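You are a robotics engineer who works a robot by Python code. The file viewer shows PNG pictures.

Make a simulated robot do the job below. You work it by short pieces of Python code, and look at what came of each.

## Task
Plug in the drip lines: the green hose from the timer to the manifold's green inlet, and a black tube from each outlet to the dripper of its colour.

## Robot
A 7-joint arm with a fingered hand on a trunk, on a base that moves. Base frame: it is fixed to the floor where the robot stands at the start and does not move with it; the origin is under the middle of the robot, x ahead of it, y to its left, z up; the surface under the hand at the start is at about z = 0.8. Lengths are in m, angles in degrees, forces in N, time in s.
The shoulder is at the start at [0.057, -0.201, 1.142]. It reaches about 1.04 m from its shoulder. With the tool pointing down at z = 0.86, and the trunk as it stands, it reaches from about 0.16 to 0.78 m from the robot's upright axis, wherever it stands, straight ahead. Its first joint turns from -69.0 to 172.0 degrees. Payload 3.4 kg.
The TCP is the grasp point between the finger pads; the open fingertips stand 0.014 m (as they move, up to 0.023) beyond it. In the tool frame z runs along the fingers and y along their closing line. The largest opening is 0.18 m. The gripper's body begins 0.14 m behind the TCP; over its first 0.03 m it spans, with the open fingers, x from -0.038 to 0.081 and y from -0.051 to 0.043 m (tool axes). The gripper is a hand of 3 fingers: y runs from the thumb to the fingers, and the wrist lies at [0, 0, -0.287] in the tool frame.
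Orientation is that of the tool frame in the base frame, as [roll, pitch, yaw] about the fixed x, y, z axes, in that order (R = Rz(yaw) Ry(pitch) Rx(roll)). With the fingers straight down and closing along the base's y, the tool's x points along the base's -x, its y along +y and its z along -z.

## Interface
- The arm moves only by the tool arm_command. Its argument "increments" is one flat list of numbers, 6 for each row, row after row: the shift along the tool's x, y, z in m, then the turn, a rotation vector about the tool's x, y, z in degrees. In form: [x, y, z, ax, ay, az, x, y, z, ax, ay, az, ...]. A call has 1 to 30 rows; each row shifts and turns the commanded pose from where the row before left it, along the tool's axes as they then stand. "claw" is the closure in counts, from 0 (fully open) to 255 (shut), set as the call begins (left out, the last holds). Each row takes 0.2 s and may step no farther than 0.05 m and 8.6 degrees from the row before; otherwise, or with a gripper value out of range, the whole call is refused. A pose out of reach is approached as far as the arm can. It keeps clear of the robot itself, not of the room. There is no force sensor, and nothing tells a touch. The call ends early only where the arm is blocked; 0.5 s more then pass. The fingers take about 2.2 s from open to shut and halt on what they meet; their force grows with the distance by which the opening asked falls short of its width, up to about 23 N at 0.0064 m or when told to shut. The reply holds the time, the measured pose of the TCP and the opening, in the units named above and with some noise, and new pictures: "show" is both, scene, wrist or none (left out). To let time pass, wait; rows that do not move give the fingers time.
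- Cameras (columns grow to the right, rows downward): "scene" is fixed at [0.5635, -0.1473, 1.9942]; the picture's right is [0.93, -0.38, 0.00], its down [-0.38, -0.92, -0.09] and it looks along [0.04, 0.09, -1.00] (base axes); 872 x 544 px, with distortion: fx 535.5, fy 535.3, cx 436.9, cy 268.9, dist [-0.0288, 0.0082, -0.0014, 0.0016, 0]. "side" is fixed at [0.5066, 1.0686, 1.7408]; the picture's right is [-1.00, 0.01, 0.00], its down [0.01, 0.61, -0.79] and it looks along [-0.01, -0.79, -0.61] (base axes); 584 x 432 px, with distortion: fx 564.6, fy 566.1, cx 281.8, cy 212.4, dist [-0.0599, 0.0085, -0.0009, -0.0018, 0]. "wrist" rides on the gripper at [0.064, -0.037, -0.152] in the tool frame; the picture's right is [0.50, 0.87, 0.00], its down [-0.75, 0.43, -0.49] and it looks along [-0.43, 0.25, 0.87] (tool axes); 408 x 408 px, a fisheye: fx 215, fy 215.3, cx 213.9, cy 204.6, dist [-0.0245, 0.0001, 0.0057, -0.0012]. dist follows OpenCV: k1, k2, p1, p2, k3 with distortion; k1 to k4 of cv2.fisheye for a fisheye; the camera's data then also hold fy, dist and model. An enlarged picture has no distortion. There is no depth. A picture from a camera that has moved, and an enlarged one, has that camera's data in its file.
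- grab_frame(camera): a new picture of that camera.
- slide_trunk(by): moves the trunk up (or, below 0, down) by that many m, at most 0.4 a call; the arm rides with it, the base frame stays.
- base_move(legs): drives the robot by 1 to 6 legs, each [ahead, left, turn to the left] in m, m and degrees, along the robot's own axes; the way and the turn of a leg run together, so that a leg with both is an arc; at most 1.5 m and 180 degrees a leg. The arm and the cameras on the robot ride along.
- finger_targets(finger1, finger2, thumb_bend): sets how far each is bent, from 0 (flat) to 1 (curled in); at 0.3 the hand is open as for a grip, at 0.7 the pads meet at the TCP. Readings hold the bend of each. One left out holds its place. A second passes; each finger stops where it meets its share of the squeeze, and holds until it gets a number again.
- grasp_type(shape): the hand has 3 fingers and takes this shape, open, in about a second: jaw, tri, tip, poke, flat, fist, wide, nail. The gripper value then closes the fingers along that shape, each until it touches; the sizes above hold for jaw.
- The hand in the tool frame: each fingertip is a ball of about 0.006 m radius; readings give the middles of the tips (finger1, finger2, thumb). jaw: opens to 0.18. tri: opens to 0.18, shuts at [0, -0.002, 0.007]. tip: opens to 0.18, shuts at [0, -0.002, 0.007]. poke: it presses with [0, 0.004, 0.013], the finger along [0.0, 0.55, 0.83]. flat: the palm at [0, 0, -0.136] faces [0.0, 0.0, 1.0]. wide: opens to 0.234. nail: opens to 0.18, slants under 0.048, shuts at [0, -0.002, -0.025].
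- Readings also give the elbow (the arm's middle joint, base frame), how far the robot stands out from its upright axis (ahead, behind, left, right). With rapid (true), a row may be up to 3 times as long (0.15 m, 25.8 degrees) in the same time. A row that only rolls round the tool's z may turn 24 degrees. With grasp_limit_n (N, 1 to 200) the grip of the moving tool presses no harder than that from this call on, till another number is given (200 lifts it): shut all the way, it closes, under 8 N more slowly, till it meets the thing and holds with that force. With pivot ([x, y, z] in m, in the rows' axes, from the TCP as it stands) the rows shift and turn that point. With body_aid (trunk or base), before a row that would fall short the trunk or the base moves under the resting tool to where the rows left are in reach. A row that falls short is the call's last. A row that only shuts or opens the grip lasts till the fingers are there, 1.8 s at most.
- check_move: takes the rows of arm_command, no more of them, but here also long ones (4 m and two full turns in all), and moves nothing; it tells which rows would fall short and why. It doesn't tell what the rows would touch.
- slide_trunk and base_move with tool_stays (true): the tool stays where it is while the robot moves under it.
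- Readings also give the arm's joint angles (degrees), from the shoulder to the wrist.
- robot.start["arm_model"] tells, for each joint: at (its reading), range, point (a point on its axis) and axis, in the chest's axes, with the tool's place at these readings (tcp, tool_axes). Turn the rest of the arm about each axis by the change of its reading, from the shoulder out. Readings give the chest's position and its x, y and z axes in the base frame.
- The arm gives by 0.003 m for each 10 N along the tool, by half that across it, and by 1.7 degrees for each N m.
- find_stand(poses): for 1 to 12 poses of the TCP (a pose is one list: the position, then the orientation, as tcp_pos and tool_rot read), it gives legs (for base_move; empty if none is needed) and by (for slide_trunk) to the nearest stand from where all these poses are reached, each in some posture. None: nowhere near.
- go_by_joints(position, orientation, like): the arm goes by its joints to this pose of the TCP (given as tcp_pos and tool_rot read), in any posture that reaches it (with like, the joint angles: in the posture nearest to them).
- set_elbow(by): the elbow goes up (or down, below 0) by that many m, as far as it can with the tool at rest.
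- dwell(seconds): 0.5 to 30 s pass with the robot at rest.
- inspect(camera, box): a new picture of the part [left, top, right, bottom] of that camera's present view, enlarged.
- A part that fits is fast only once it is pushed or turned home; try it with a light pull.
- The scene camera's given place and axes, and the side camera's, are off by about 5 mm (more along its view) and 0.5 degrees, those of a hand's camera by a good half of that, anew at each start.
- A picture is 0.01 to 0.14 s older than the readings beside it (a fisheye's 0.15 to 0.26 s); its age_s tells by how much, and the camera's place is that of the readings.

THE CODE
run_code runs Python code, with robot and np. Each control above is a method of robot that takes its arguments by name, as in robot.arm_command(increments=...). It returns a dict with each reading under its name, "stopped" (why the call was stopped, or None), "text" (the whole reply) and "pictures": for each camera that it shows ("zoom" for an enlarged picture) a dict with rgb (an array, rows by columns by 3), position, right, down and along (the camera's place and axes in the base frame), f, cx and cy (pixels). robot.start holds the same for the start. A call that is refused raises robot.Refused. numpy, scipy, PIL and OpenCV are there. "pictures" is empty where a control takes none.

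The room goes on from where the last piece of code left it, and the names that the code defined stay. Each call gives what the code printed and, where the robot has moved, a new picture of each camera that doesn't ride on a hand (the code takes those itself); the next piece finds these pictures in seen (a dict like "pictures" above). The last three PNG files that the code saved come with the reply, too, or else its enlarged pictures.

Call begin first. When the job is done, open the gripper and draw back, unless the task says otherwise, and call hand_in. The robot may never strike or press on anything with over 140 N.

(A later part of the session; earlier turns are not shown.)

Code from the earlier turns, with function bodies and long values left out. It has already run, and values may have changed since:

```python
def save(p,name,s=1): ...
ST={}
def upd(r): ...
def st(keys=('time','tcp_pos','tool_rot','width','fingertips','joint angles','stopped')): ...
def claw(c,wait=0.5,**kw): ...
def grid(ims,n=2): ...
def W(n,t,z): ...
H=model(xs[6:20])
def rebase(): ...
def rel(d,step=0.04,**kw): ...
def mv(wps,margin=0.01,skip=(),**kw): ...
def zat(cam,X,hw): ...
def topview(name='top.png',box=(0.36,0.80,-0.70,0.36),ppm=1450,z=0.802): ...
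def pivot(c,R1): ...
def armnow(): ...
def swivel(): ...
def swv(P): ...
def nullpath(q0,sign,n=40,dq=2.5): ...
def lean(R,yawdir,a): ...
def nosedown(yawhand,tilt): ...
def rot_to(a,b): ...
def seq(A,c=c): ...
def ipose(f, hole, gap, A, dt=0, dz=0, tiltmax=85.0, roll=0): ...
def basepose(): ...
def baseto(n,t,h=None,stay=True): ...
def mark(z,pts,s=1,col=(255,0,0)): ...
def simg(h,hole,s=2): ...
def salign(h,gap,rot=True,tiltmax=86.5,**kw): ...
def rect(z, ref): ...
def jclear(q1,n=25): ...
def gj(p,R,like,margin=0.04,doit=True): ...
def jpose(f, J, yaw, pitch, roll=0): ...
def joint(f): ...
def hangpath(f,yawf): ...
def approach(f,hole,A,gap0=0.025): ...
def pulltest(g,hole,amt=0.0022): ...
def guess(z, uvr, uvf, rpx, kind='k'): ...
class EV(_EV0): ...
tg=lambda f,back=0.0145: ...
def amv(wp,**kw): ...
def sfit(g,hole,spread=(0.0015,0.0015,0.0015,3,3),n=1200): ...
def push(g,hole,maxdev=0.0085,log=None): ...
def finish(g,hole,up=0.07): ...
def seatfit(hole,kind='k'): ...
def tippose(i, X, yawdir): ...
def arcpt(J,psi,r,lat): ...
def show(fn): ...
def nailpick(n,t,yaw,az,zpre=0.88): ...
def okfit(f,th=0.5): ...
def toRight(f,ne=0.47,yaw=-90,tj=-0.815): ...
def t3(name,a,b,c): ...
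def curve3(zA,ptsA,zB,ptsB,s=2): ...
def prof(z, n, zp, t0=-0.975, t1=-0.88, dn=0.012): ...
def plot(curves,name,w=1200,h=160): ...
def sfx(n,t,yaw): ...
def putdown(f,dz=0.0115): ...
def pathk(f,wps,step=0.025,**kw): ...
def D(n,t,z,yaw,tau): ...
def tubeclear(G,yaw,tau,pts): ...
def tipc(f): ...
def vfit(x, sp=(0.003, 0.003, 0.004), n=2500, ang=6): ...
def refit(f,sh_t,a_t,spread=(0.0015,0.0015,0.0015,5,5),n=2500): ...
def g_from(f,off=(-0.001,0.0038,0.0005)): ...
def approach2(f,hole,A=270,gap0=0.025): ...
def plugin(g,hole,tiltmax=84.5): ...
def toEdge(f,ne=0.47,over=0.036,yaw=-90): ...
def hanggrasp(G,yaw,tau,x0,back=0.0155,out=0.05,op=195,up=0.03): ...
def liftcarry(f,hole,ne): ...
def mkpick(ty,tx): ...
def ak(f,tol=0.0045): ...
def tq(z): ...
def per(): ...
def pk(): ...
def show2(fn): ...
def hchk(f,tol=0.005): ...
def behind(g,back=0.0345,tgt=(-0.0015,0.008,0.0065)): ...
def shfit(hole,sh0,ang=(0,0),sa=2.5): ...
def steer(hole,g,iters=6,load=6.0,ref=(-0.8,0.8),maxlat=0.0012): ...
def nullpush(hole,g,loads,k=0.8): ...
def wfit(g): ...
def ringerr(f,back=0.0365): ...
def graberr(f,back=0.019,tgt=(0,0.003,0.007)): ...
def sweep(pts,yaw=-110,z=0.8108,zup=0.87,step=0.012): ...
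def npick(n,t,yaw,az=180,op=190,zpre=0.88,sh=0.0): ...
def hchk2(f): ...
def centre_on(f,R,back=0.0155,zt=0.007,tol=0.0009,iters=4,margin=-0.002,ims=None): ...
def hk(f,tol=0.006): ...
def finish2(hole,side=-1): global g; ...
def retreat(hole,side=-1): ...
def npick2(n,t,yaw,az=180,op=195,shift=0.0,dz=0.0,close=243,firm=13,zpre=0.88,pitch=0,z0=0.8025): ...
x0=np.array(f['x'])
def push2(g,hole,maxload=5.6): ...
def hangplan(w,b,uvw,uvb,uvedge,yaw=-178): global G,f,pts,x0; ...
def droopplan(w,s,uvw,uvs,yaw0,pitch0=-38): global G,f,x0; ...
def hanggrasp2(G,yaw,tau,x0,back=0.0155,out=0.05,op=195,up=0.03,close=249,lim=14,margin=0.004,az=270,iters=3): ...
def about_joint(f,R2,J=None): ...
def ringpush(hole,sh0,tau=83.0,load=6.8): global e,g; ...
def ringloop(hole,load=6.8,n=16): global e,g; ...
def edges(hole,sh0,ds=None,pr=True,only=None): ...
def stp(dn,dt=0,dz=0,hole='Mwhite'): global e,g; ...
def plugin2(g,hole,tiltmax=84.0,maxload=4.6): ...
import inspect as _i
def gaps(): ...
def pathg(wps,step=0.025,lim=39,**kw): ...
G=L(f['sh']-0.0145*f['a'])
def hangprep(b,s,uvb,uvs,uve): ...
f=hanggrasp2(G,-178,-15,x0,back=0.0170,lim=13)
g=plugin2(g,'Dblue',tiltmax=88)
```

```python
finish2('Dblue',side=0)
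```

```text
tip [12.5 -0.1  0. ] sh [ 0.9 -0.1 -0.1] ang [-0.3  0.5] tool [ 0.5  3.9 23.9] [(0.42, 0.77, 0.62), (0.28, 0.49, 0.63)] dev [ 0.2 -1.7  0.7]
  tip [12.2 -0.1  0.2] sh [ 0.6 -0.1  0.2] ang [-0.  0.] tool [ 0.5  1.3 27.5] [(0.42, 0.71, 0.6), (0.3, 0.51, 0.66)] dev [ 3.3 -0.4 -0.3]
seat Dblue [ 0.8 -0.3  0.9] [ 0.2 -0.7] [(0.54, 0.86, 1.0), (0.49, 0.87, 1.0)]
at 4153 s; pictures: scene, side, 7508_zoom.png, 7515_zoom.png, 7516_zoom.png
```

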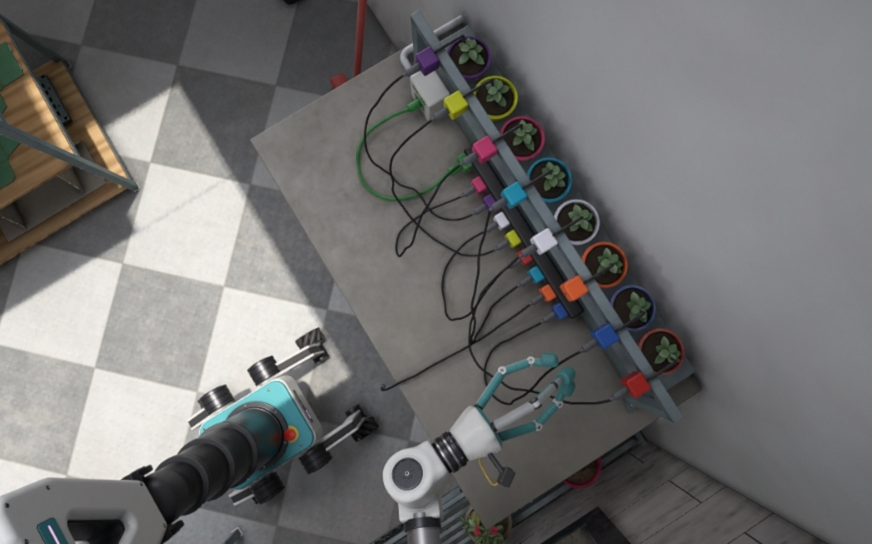

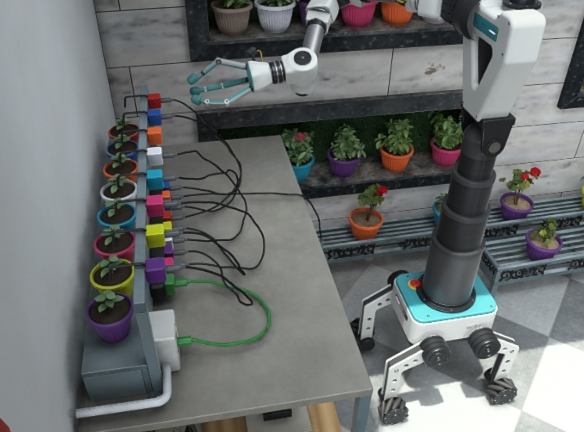

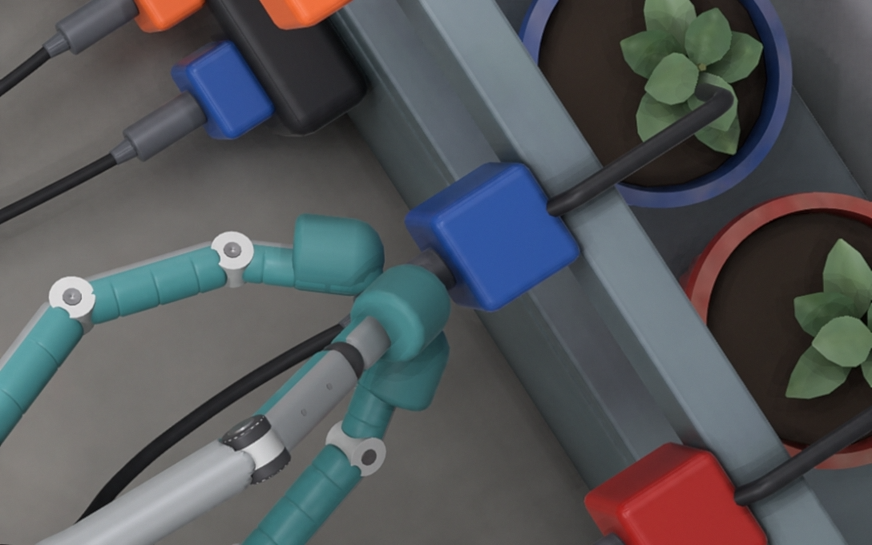

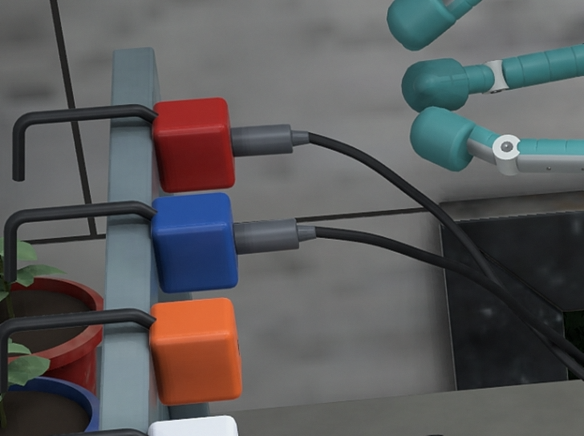

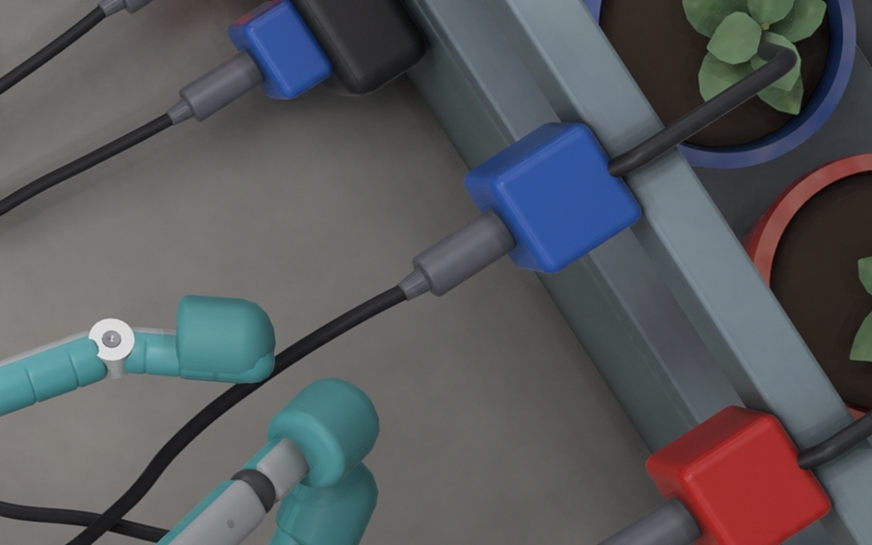

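```python
mv([D(0.58,-0.45,1.11,-15,72),D(0.49,-0.48,1.08,-55,40),D(0.40,-0.48,1.0,-100,8)])
baseto(-0.185,-0.15,0,stay=True)
claw(190,0.8,grasp_limit_n=200)
mv([D(0.32,-0.44,0.96,-135,0),D(0.24,-0.36,0.90,-178,-10),D(0.24,-0.32,0.78,-178,-10)])
X=W(0.32,-0.315,0.62)
s=zat('scene',X,40); b=zat('side',X,40)
st(); print(armnow()[0]); save(grid([s,b]),'g28.png')
```

```text
base [-0.187 -0.153 -0.213] None tool moved [-0.0015 -0.0036 -0.001 ]
{'time': 4166.0, 'tcp_pos': [0.2896, -0.2725, 0.7871], 'tool_rot': [170.0, 0.1, 101.6], 'width': 0.046, 'fingertips': [[0.0262, 0.0147, 0.0084], [-0.0249, 0.0145, 0.0069], [-0.0001, -0.0293, 0.0072]], 'joint angles': [73.2, 52.6, -114.6, 131.1, 43.7, -69.8, 89.1], 'stopped': None}
(0.262, 'table', 'fore')
at 4166 s; pictures: scene, side, g28.png
```

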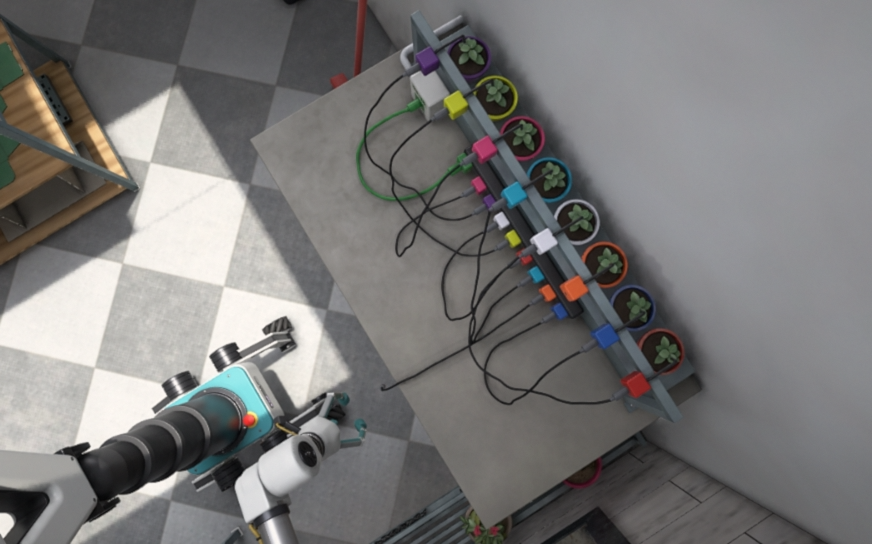

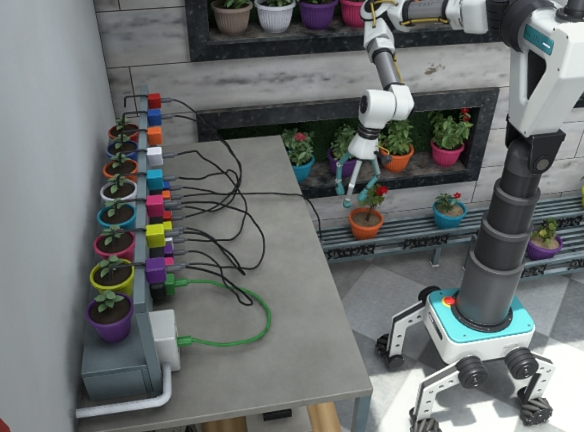

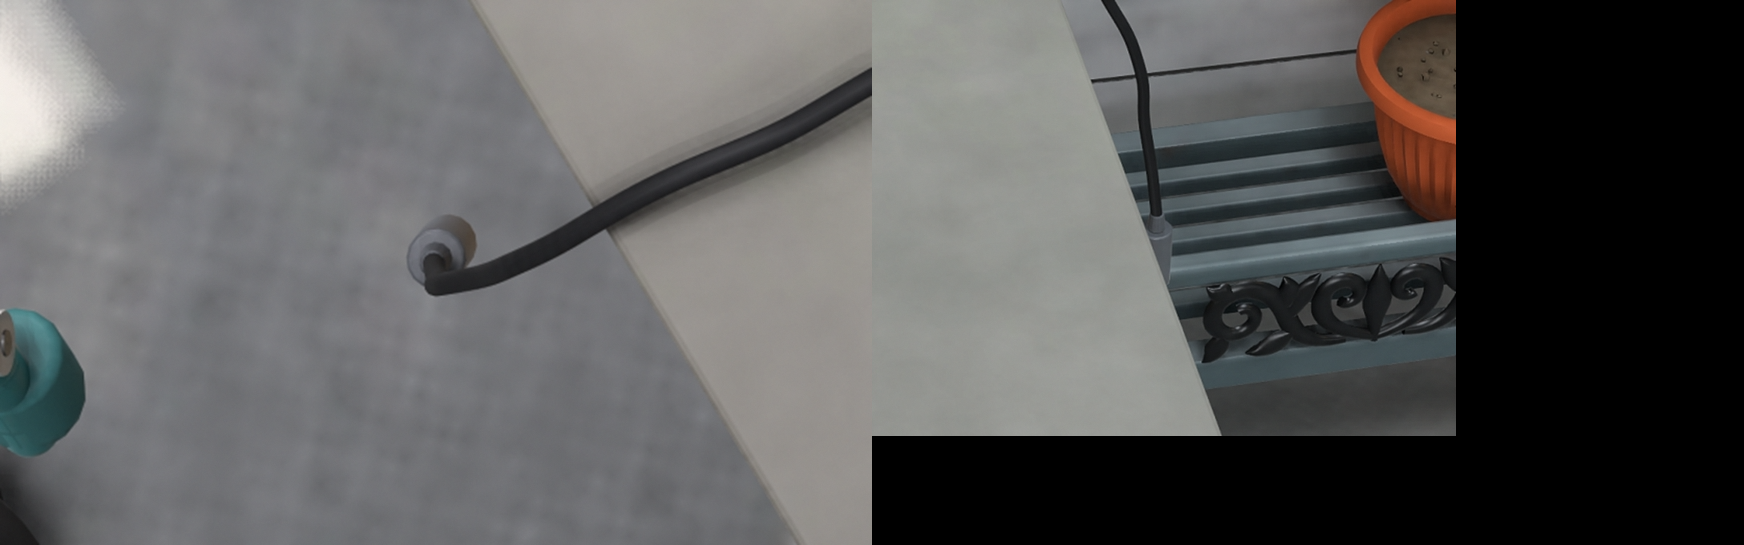

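```python
hangprep(b,s,(286,230),(436,257),(600,218))
```

```text
[ 0.3171 -0.3156  0.623 ] [0.0002 0.0002]
[ 0.3173 -0.3157  0.6228] [0. 0.]
edge [ 0.3768 -0.3168  0.799 ]
 tool: sh [-4.9 38.4 61.6] a [-0.001 -0.226  0.974] | x [   0.3184   -0.3144    0.5989 -127.4527  -89.9665] [(0.75, 0.93, 1.0)] [-0.1  1.5 -0.2]
0 -0.003 (0.0086, 'table')
-4 -0.003 (0.0203, 'table')
-8 -0.003 (0.0318, 'table')
-12 0.0015 (0.0433, 'table')
-16 0.0082 (0.0546, 'table')
at 4169 s; pictures: scene, side, a.png
```

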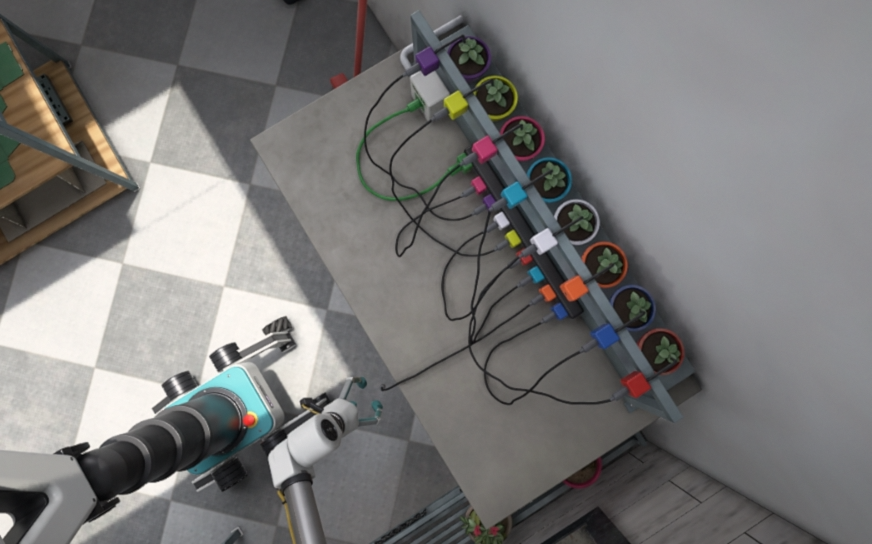

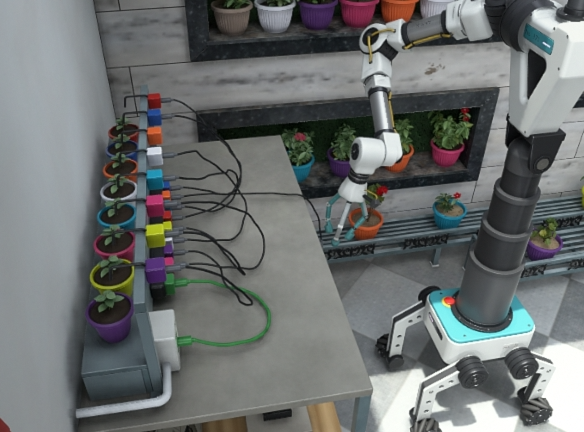

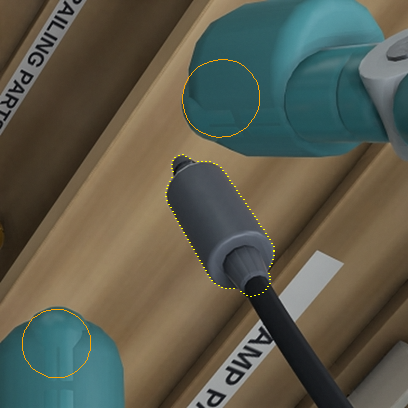

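```python
f=hanggrasp2(G,-178,-15,x0,back=0.0170,lim=13); print(gaps())
```

```text
tool: sh [-2.1 36.7 66.7] a [ 0.006 -0.294  0.956] | x [  0.3205  -0.3146   0.5973 161.5928 -88.0193] [(0.64, 0.86, 0.78)] [ 1.1 -0.3 -0.5]
 tool: sh [-2.6 -4.  42.9] a [ 0.001 -0.275  0.962] | x [  0.3192  -0.315    0.5986 150.5674 -89.1286] [(0.7, 0.85, 1.0)] [0.5 1.9 1.2]
 tool: sh [-0.6 -3.1 24. ] a [ 0.015 -0.29   0.957] | x [  0.3198  -0.3159   0.597  145.5761 -87.9459] [(0.71, 0.78, 1.0)] [-0.1  2.1  1.2]
 tool: sh [ 0.5 -4.1 22.9] a [ 0.017 -0.292  0.956] | x [  0.3193  -0.3151   0.5978 143.6834 -87.7766] [(0.7, 0.79, 1.0)] [ 0.8  1.7 -0.2]
 tool: sh [ 0.1 -3.4 23.8] a [ 0.017 -0.292  0.956] | x [  0.3203  -0.3141   0.5964 147.3672 -87.6887] [(0.7, 0.79, 1.0)] [-0.3  2.4  0.2]
  centre [-0.2  1.6  7.5]
[[0.0092, 0.0056, 0.0073], [-0.011, 0.0056, 0.0075], [0.0, -0.0115, 0.0066]] 0.0126
[[0.0098, 0.0044, 0.0074], [-0.0097, 0.0055, 0.0071], [0.0004, -0.0101, 0.0051]] 0.0121
 tool: sh [-1.6 -0.6 23.6] a [ 0.026 -0.173  0.985] | x [  0.323   -0.3157   0.5972  21.1502 -84.5807] [(0.49, 0.56, 0.51)] [-0.3  2.4  0.2]
[19.5 17.4 18.7]
at 4182 s; pictures: scene, side, hg.png
```

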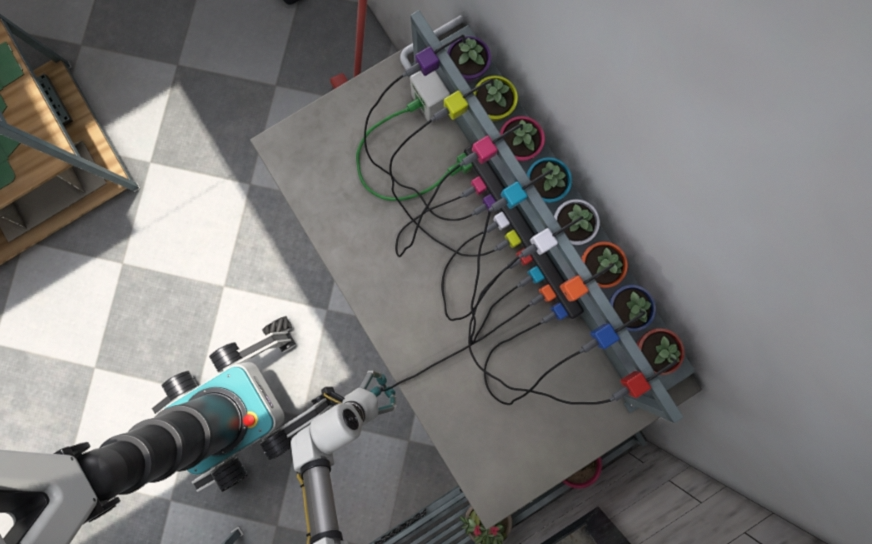

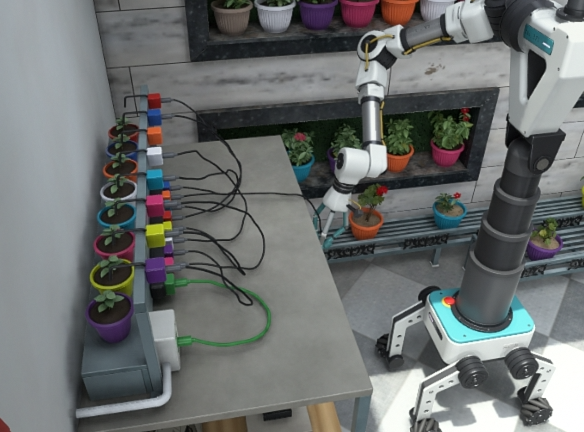

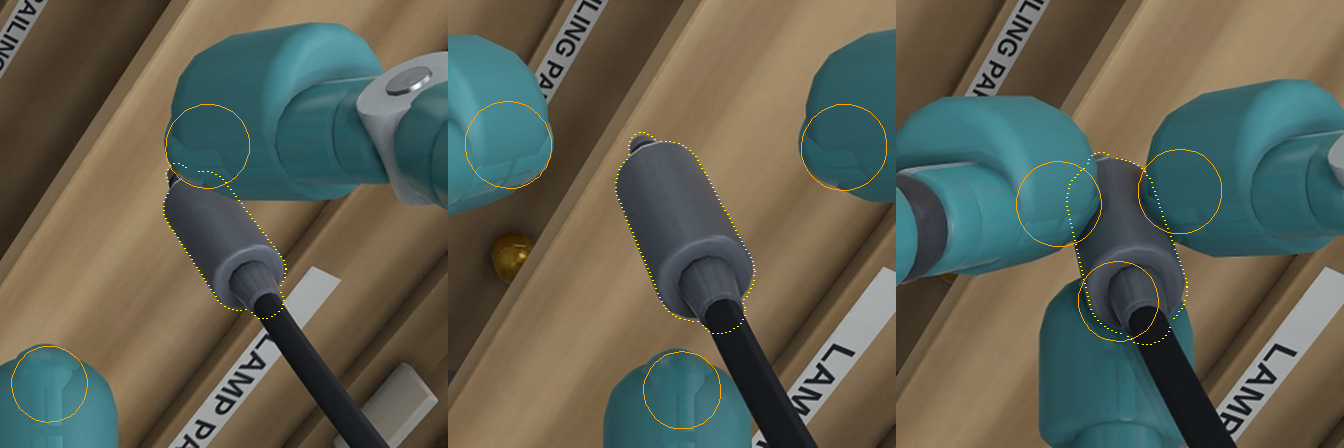

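```python
pathk(f,[D(0.305,-0.316,0.67,-178,-14),D(0.29,-0.32,0.74,-178,-12),D(0.27,-0.325,0.81,-178,-10),D(0.28,-0.335,0.89,-172,-2)],margin=0.004,step=0.02)
pathk(f,[D(0.31,-0.36,0.97,-145,18),D(0.35,-0.375,1.0,-118,40),D(0.40,-0.38,1.02,-85,58),D(0.46,-0.37,1.04,-52,70),D(0.52,-0.35,1.055,-25,76)],step=0.02); print(ST['joint angles'])
```

```text
gaps [19.5 17.4 18.7] sh [-1.2 -0.8 23. ] a [ 0.01 -0.15  0.99] (0.5, 0.54, 0.51) [ 0.9  0.2 -0.6]
   gaps [19.5 17.4 18.7] sh [-1.1 -0.6 22.9] a [ 0.02 -0.15  0.99] (0.51, 0.53, 0.52) [0.1 1.7 0.6]
   gaps [19.5 17.4 18.7] sh [-1.  -0.9 23. ] a [ 0.01 -0.15  0.99] (0.5, 0.56, 0.56) [ 0.8  1.  -0.4]
   gaps [19.8 17.4 19. ] sh [-1.  -0.9 23.2] a [ 0.01 -0.16  0.99] (0.5, 0.56, 0.56) [0.5 0.3 0.2]
   gaps [18.7 18.3 19.5] sh [-1.3 -0.2 22.9] a [ 0.01 -0.15  0.99] (0.47, 0.58, 0.51) [-0.4  0.7  0.6]
   gaps [18.7 18.3 19.5] sh [-0.8 -0.4 22.1] a [ 0.02 -0.16  0.99] (0.46, 0.58, 0.48) [ 0.8 -0.1 -0.4]
   gaps [18.7 18.3 19.5] sh [-0.6 -0.5 21.8] a [ 0.03 -0.16  0.99] (0.48, 0.59, 0.47) [-0.6  0.5  0.9]
   gaps [18.7 18.3 19.5] sh [-0.6 -2.  21.7] a [ 0.02 -0.2   0.98] (0.45, 0.59, 0.46) [-0.9  0.5  1.3]
   gaps [19.3 18.3 18.1] sh [-0.7 -1.  21.9] a [ 0.01 -0.18  0.98] (0.47, 0.61, 0.47) [-0.5  0.6  0.9]
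[108.6, 23.0, -146.7, 117.2, 19.6, -94.0, -35.0]
at 4198 s; pictures: scene, side, k.png
```

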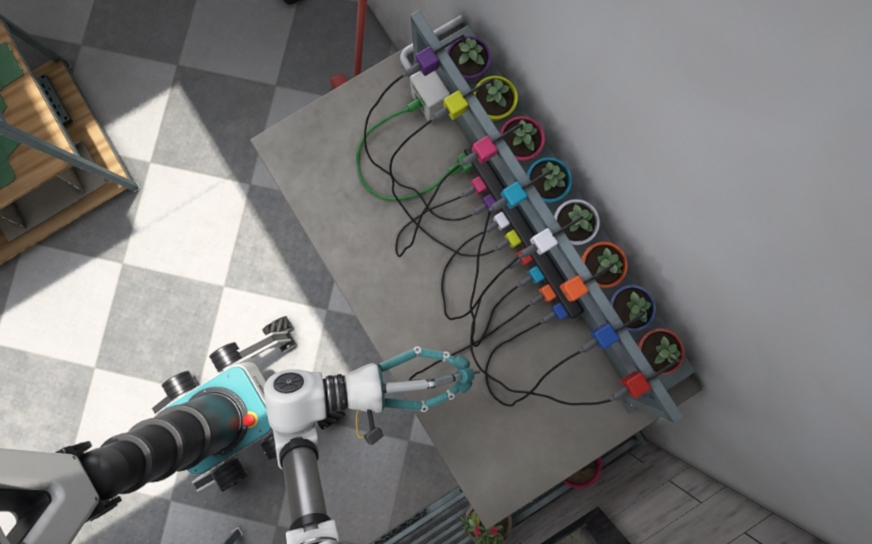

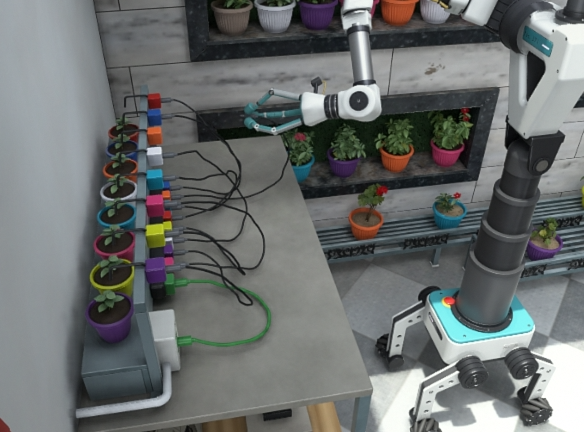

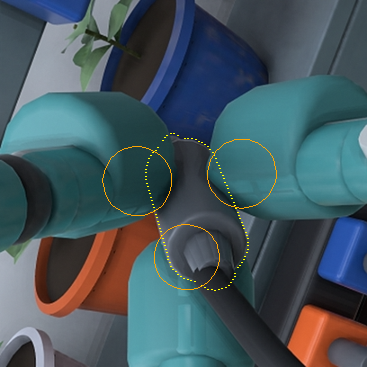

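```python
pathk(f,[D(0.575,-0.33,1.055,-10,79)],step=0.02); print(ST['joint angles'])
baseto(-0.10,-0.17,0,stay=True); print(gaps(),ST['joint angles'],armnow()[0])
pathk(f,[D(0.64,-0.326,1.04,-3,80)],step=0.015); print(ST['joint angles'],armnow()[0])
if abs(ST['joint angles'][2])>132:
    upd(robot.set_elbow(by=-0.06)); rebase(); print(ST['joint angles'],gaps(),armnow()[0])
g=approach2(f,'Dorange'); print(gaps(),armnow()[0]); save(grid(simg(g,'Dorange')),'a11.png')
```

```text
gaps [18.8 18.4 18.1] sh [-1.  -0.4 22.1] a [ 0.01 -0.15  0.99] (0.47, 0.59, 0.47) [ 0.5 -0.5 -1.1]
[103.2, 31.4, -143.9, 108.6, -2.2, -78.2, -43.2]
 base [-0.094 -0.168 -0.213] None tool moved [ 0.0011 -0.0006  0.    ]
[18.8 18.4 18.1] [102.0, 33.0, -144.5, 122.5, -4.4, -91.9, -43.7] (0.252, 'table', 'fore')
   gaps [18.8 18.4 18.1] sh [-1.3 -0.  22.1] a [-0.04 -0.1   0.99] (0.49, 0.6, 0.57) [ 0.  -0.5 -0.5]
[89.8, 41.2, -129.0, 110.0, -16.3, -74.0, -55.1] (0.224, 'table', 'fore')
 tool: sh [-1.2 -0.  22. ] a [-0.037 -0.096  0.995] | x [ 0.653  -0.326   1.0377 -0.7201 -4.6751] [(0.5, 0.58, 0.59)] [ 0.  -0.5 -0.5]
  tip [-27.   -1.4   2.4] sh [-38.5  -1.4   1.8] ang [0.  3.4] tool [-0.5  2.9 20.6] [(0.52, 0.72, 0.58), (0.37, 0.48, 0.48)] dev [-0.3  0.5 -0.5]
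[18.2 18.3 18.1] (0.198, 'table', 'fore')
at 4206 s; pictures: scene, side, k.png, a11.png
```

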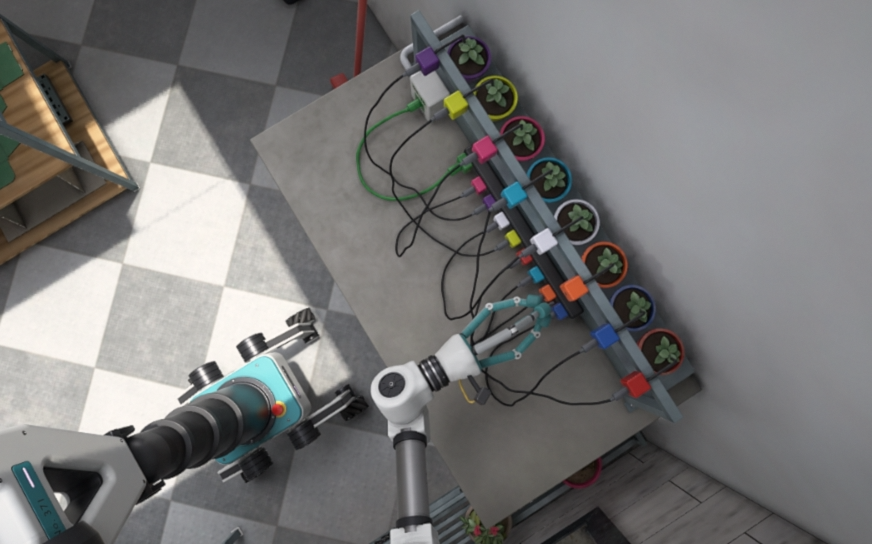

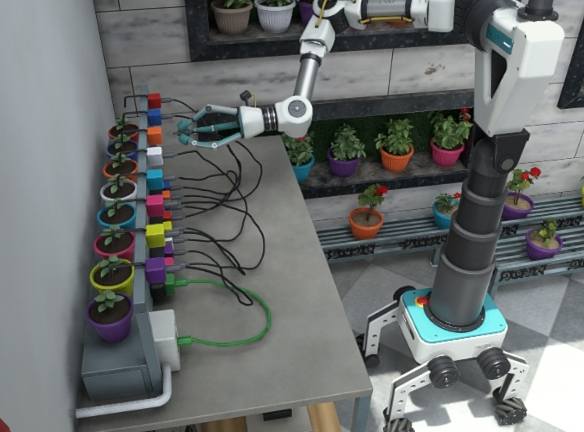

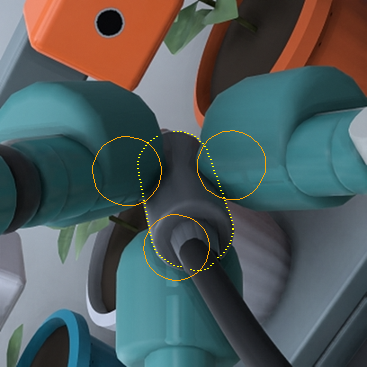

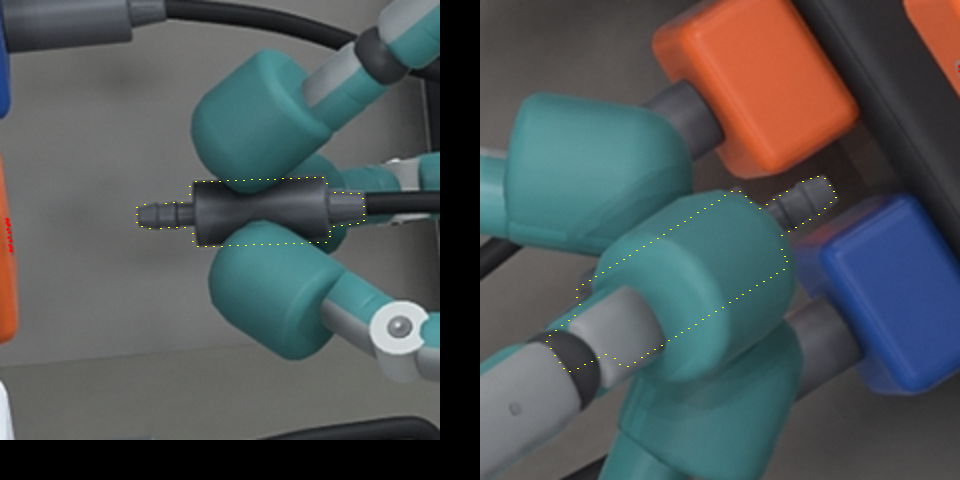

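```python
g=plugin2(g,'Dorange',tiltmax=88); print(gaps(),armnow()[0])
```

```text
tip [-12.2  -0.2   0.4] sh [-23.8  -0.7   0.4] ang [ 2.2 -0.1] tool [-1.2  3.2 21.1] [(0.55, 0.73, 0.6), (0.31, 0.46, 0.4)] dev [-1.  -0.8  0.4]
  tip [-3.1 -1.1 -0.2] sh [-14.7  -1.1   0. ] ang [ 0.2 -0.9] tool [-0.2  2.2 20.7] [(0.54, 0.68, 0.57), (0.32, 0.48, 0.46)] dev [-0.8 -0.5 -0.7]
  tip [-2.9  0.5  1. ] sh [-14.5   0.6   1.2] ang [-0.6 -0.9] tool [-1.2  2.5 19.6] [(0.54, 0.71, 0.57), (0.33, 0.46, 0.47)] dev [ 0.4 -0.7  0.5]
  tip [-3.5 -0.1 -0.2] sh [-15.1   0.1   0. ] ang [-1.1 -0.9] tool [-0.7  3.2 19.8] [(0.53, 0.7, 0.55), (0.32, 0.48, 0.49)] dev [-0.2 -0.3  0.9]
  tip [-0.7  0.1 -0.4] sh [-12.3   0.2  -0.3] ang [-0.5 -0.3] tool [-0.5  1.9 19.7] [(0.53, 0.7, 0.56), (0.32, 0.46, 0.49)] dev [ 0.  -0.1 -0.9]
  tip [ 1.  -0.2  0.1] sh [-10.6   0.    0.2] ang [-1.4 -0.4] tool [-0.6  2.9 20.3] [(0.52, 0.63, 0.52), (0.33, 0.47, 0.47)] dev [-1.2 -0.3  0.4]
  tip [ 2.2 -0.5  0.1] sh [-9.4 -0.3  0.2] ang [-1.1 -0.7] tool [-1.   3.7 20.4] [(0.49, 0.66, 0.5), (0.32, 0.47, 0.47)] dev [-2.5 -1.1  1.3]
  tip [ 3.5 -0.8 -0.6] sh [-8.1 -0.4 -0.5] ang [-1.7 -0.2] tool [-0.5  2.9 19.8] [(0.44, 0.65, 0.51), (0.29, 0.48, 0.46)] dev [-2.9 -0.8 -0. ]
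  tip [ 5.4 -0.7 -0.1] sh [-6.2 -0.3 -0.1] ang [-1.8 -0. ] tool [-0.5  3.2 19.4] [(0.45, 0.61, 0.52), (0.3, 0.47, 0.46)] dev [-2.8 -0.7  0.4]
  tip [ 6.1 -0.8 -0.1] sh [-5.5 -0.1 -0.3] ang [-3.4  1. ] tool [ 0.7  2.6 18.3] [(0.45, 0.62, 0.56), (0.28, 0.51, 0.47)] dev [-3.2  0.8 -0.7]
  tip [ 6.7 -2.4 -0.7] sh [-4.9 -1.6 -0.7] ang [-4.2 -0.4] tool [ 0.9  3.2 18.8] [(0.43, 0.62, 0.52), (0.28, 0.48, 0.45)] dev [-4.4  0.2 -0.7]
  tip [ 6.9 -2.7 -1.1] sh [-4.7 -1.7 -0.8] ang [-4.8 -1.1] tool [ 0.9  3.6 18.7] [(0.42, 0.6, 0.55), (0.3, 0.47, 0.47)] dev [-5.5 -0.2 -0.9]
[19.8 17.2 18.1] (0.215, 'table', 'fore')
at 4222 s; pictures: scene, side, a.png
```

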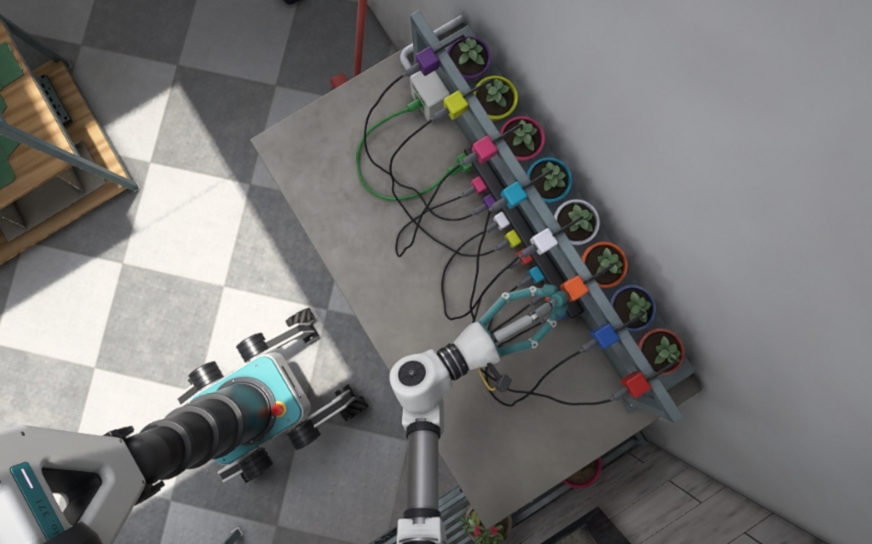

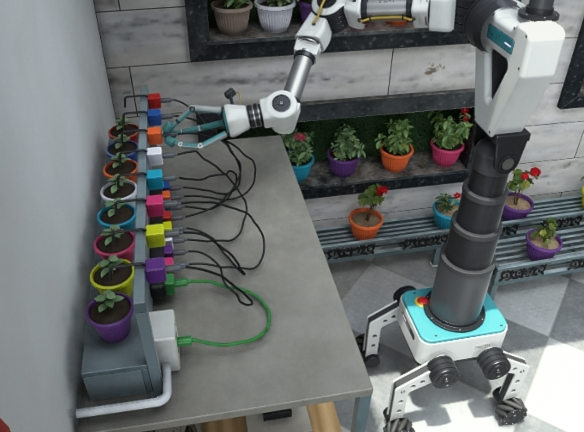

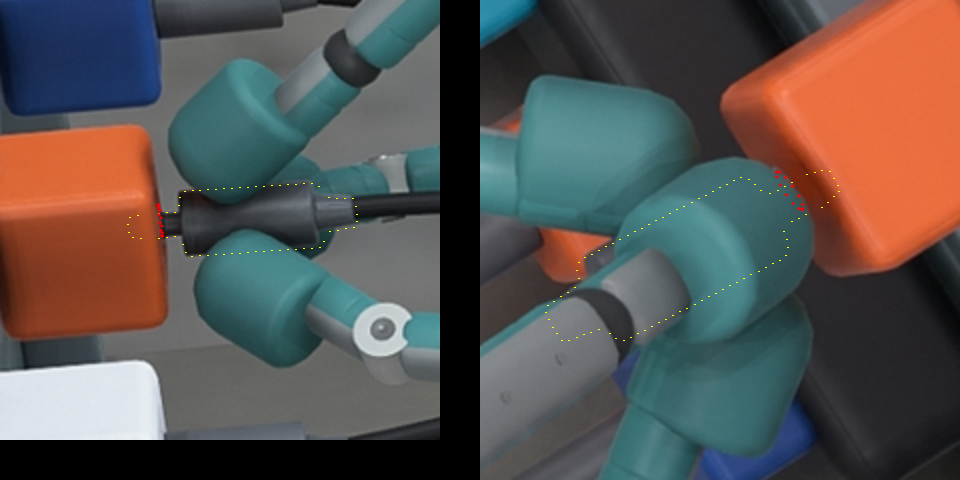

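```python
g=ringpush('Dorange',-0.0044,tau=86); save(grid(simg(g,'Dorange')),'a12.png')
```

```text
tip [ 7.1 -0.1  0.3] sh [-4.5  0.1  0.3] ang [-0.9  0.3] tool [-0.6  3.4 20.4] [(0.43, 0.8, 0.65), (0.31, 0.51, 0.49)] dev [-1.5  0.1  0.2]
  tip [7.3 0.  0.6] sh [-4.3  0.1  0.5] ang [-0.2  0.2] tool [ 0.2  2.4 42.1] [(0.52, 0.85, 0.79), (0.44, 0.78, 0.63)] dev [ 0.5 -0.3  1.1]
  ring err [-1.  -1.  -0.3]
  tip [ 7.3 -0.3  0. ] sh [-4.3 -0.   0.5] ang [-1.4 -2.3] tool [ 0.5  2.6 41.9] [(0.48, 0.84, 0.72), (0.48, 0.87, 0.67)] dev [-1.6  0.   1.2]
  tip [ 7.3 -0.2  0.2] sh [-4.3  0.   0.6] ang [-1.4 -1.9] tool [ 0.7  2.8 41.5] [(0.48, 0.81, 0.71), (0.48, 0.86, 0.66)] dev [-3.3  0.1  1.5]
  tip [ 7.4 -0.2  0.1] sh [-4.2  0.1  0.2] ang [-1.5 -0.4] tool [ 0.9  1.8 40.7] [(0.48, 0.78, 0.7), (0.45, 0.87, 0.64)] dev [-4.7  1.   1. ]
  tip [10.3 -0.3  0.1] sh [-1.3 -0.3  0.1] ang [-0.1  0. ] tool [-0.9  0.9 41.5] [(0.47, 0.75, 0.7), (0.44, 0.8, 0.66)] dev [-4.7 -0.7  0.4]
  tip [11.5 -0.1  0.4] sh [-0.1 -0.2  0.1] ang [0.2 1.4] tool [-0.4  0.8 42. ] [(0.48, 0.73, 0.7), (0.43, 0.79, 0.65)] dev [-6.1 -0.3  0.4]
  tip [11.9 -0.2  0.4] sh [ 0.3 -0.1  0.2] ang [-0.3  1. ] tool [ 1.6  0.3 40.3] [(0.47, 0.71, 0.69), (0.44, 0.77, 0.65)] dev [-4.7  1.5 -0.6]
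at 4236 s; pictures: scene, side, a12.png
```

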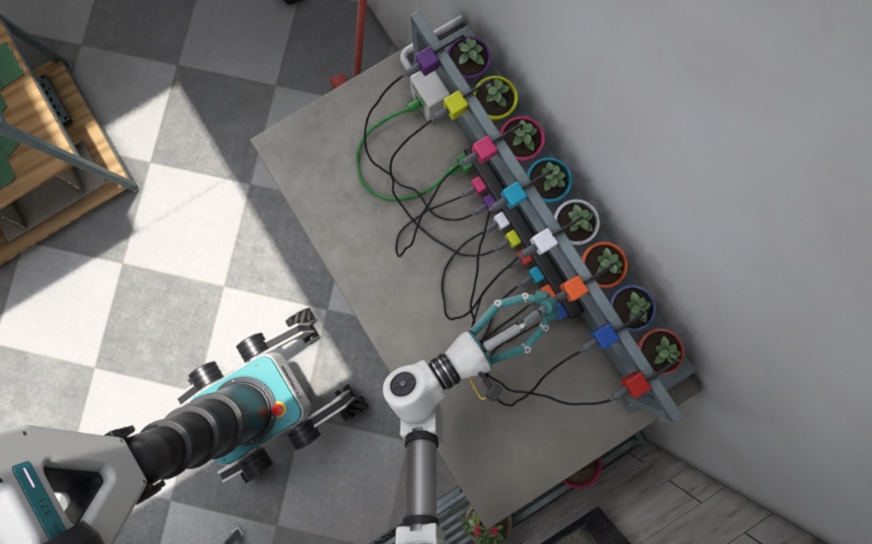

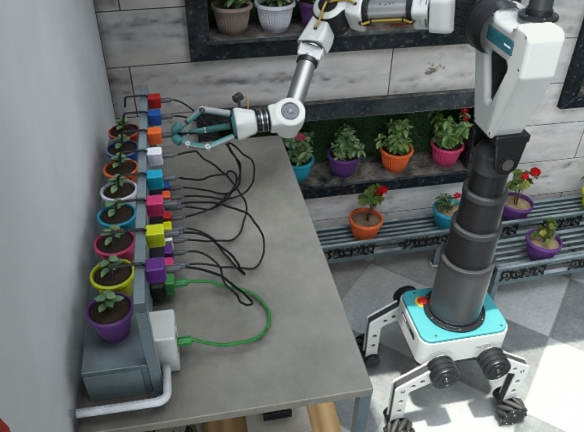

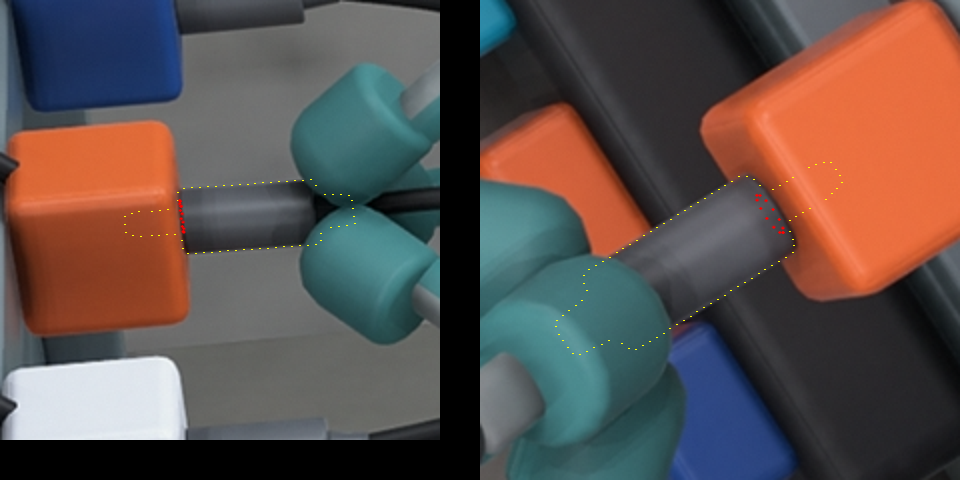

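```python
stp(1.0,0,0,'Dorange'); finish2('Dorange',side=0)
```

```text
tip [11.9 -0.2  0.4] sh [ 0.3 -0.1  0.2] ang [-0.4  1.1] tool [ 1.6  0.4 40.3] [(0.47, 0.71, 0.69), (0.44, 0.76, 0.65)] dev [-5.7  1.5 -0.5]
  tip [12.3  0.1  0.2] sh [0.7 0.1 0.2] ang [-0.1 -0.2] tool [ 0.8  1.8 42.3] [(0.52, 0.74, 0.82), (0.43, 0.67, 0.61)] dev [-0.5  0.   1.3]
  tip [12.2  0.1  0.3] sh [0.6 0.1 0.2] ang [-0.2  0.5] tool [-1.2  2.6 28.9] [(0.45, 0.54, 0.63), (0.36, 0.49, 0.57)] dev [ 1.3 -0.3 -0.1]
seat Dorange [ 0.6 -0.1  0.6] [-0.1  0.5] [(0.54, 0.76, 1.0), (0.53, 0.85, 1.0)]
at 4253 s; pictures: scene, side, 7756_zoom.png, 7763_zoom.png, 7764_zoom.png
```

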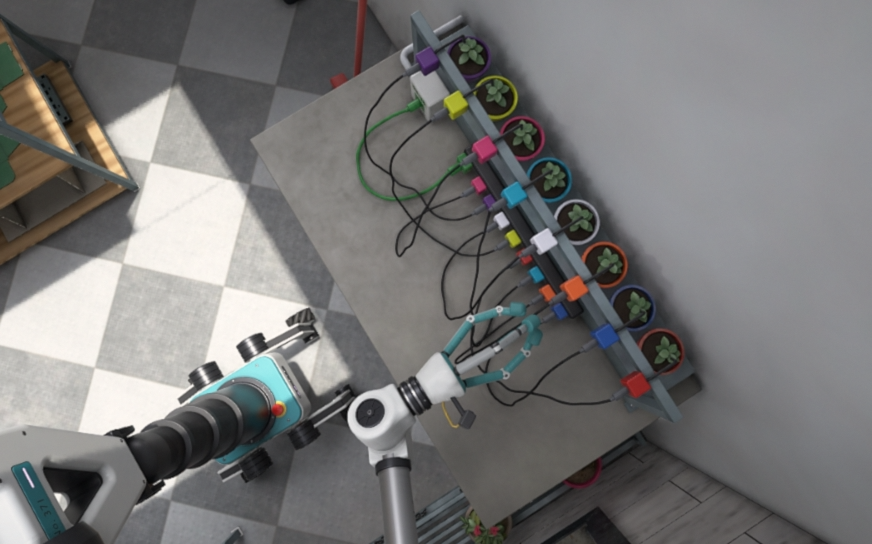

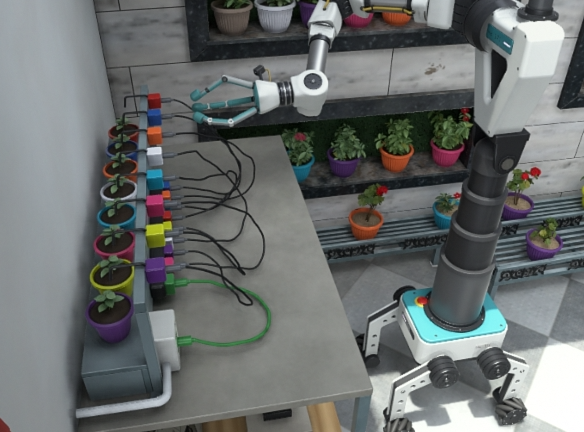

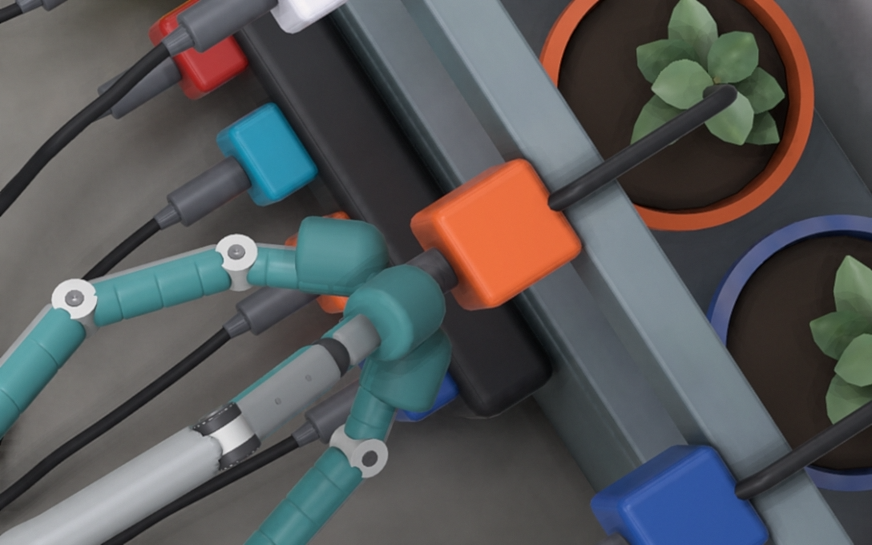

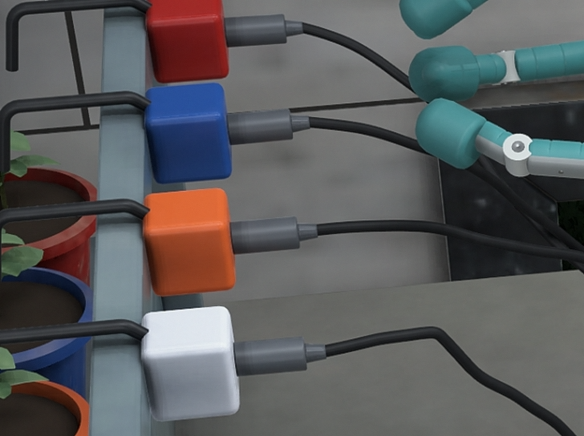

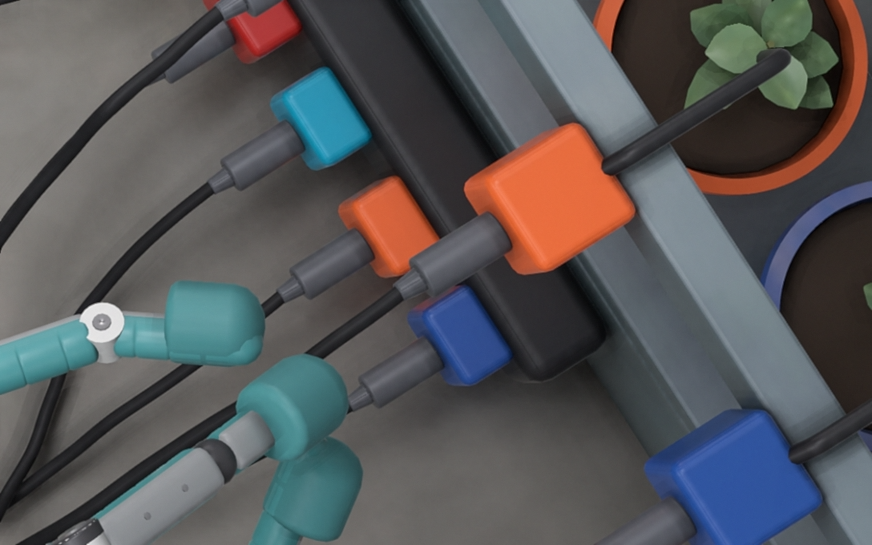

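```python
rel((0,0,0.03))
mv([D(0.57,-0.35,1.13,-15,72),D(0.46,-0.42,1.10,-55,40),D(0.32,-0.48,1.02,-100,8),D(0.26,-0.50,1.0,-110,3)])
claw(0,2.0,grasp_limit_n=200)
upd(robot.dwell(seconds=3))
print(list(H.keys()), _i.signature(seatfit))
for h_ in H:
    try: seatfit(h_)
    except Exception as e: print(h_,'ERR',e)
topview('top.png',(0.36,0.86,-0.66,0.36),1400)
```

```text
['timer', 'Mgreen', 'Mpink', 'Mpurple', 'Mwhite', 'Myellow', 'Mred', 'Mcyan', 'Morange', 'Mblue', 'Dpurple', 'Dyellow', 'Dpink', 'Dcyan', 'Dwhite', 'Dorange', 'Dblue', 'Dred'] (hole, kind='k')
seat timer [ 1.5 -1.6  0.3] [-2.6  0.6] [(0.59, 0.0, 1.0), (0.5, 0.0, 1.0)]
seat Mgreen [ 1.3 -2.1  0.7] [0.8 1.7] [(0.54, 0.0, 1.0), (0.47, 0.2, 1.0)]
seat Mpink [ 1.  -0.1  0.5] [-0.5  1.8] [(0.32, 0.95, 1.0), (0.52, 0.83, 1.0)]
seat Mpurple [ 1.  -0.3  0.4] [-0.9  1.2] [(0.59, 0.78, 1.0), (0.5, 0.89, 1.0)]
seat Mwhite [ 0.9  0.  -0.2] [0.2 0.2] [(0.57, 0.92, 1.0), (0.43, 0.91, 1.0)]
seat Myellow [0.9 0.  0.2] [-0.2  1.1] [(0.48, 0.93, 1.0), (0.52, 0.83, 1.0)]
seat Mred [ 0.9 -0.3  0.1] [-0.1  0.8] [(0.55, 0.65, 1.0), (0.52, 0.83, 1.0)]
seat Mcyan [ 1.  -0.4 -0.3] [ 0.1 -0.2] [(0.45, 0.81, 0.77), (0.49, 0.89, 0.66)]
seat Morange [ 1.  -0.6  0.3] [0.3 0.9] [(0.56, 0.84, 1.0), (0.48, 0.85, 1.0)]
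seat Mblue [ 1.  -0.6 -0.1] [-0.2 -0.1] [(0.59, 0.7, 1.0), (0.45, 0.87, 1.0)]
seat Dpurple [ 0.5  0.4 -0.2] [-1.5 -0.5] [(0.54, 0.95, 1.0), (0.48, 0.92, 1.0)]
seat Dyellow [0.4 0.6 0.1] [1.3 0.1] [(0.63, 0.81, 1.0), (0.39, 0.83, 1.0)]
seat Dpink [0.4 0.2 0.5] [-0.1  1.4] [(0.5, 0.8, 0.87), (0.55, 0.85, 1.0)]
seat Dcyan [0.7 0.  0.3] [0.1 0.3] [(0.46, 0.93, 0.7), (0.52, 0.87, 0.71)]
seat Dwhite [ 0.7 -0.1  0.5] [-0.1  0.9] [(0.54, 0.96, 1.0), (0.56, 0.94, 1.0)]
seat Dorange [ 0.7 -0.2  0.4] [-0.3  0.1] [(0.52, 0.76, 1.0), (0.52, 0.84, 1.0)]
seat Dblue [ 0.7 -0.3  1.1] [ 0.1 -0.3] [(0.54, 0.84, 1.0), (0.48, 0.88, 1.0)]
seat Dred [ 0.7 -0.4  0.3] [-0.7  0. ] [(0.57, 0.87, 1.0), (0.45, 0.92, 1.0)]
at 4265 s; pictures: scene, side, top.png
```

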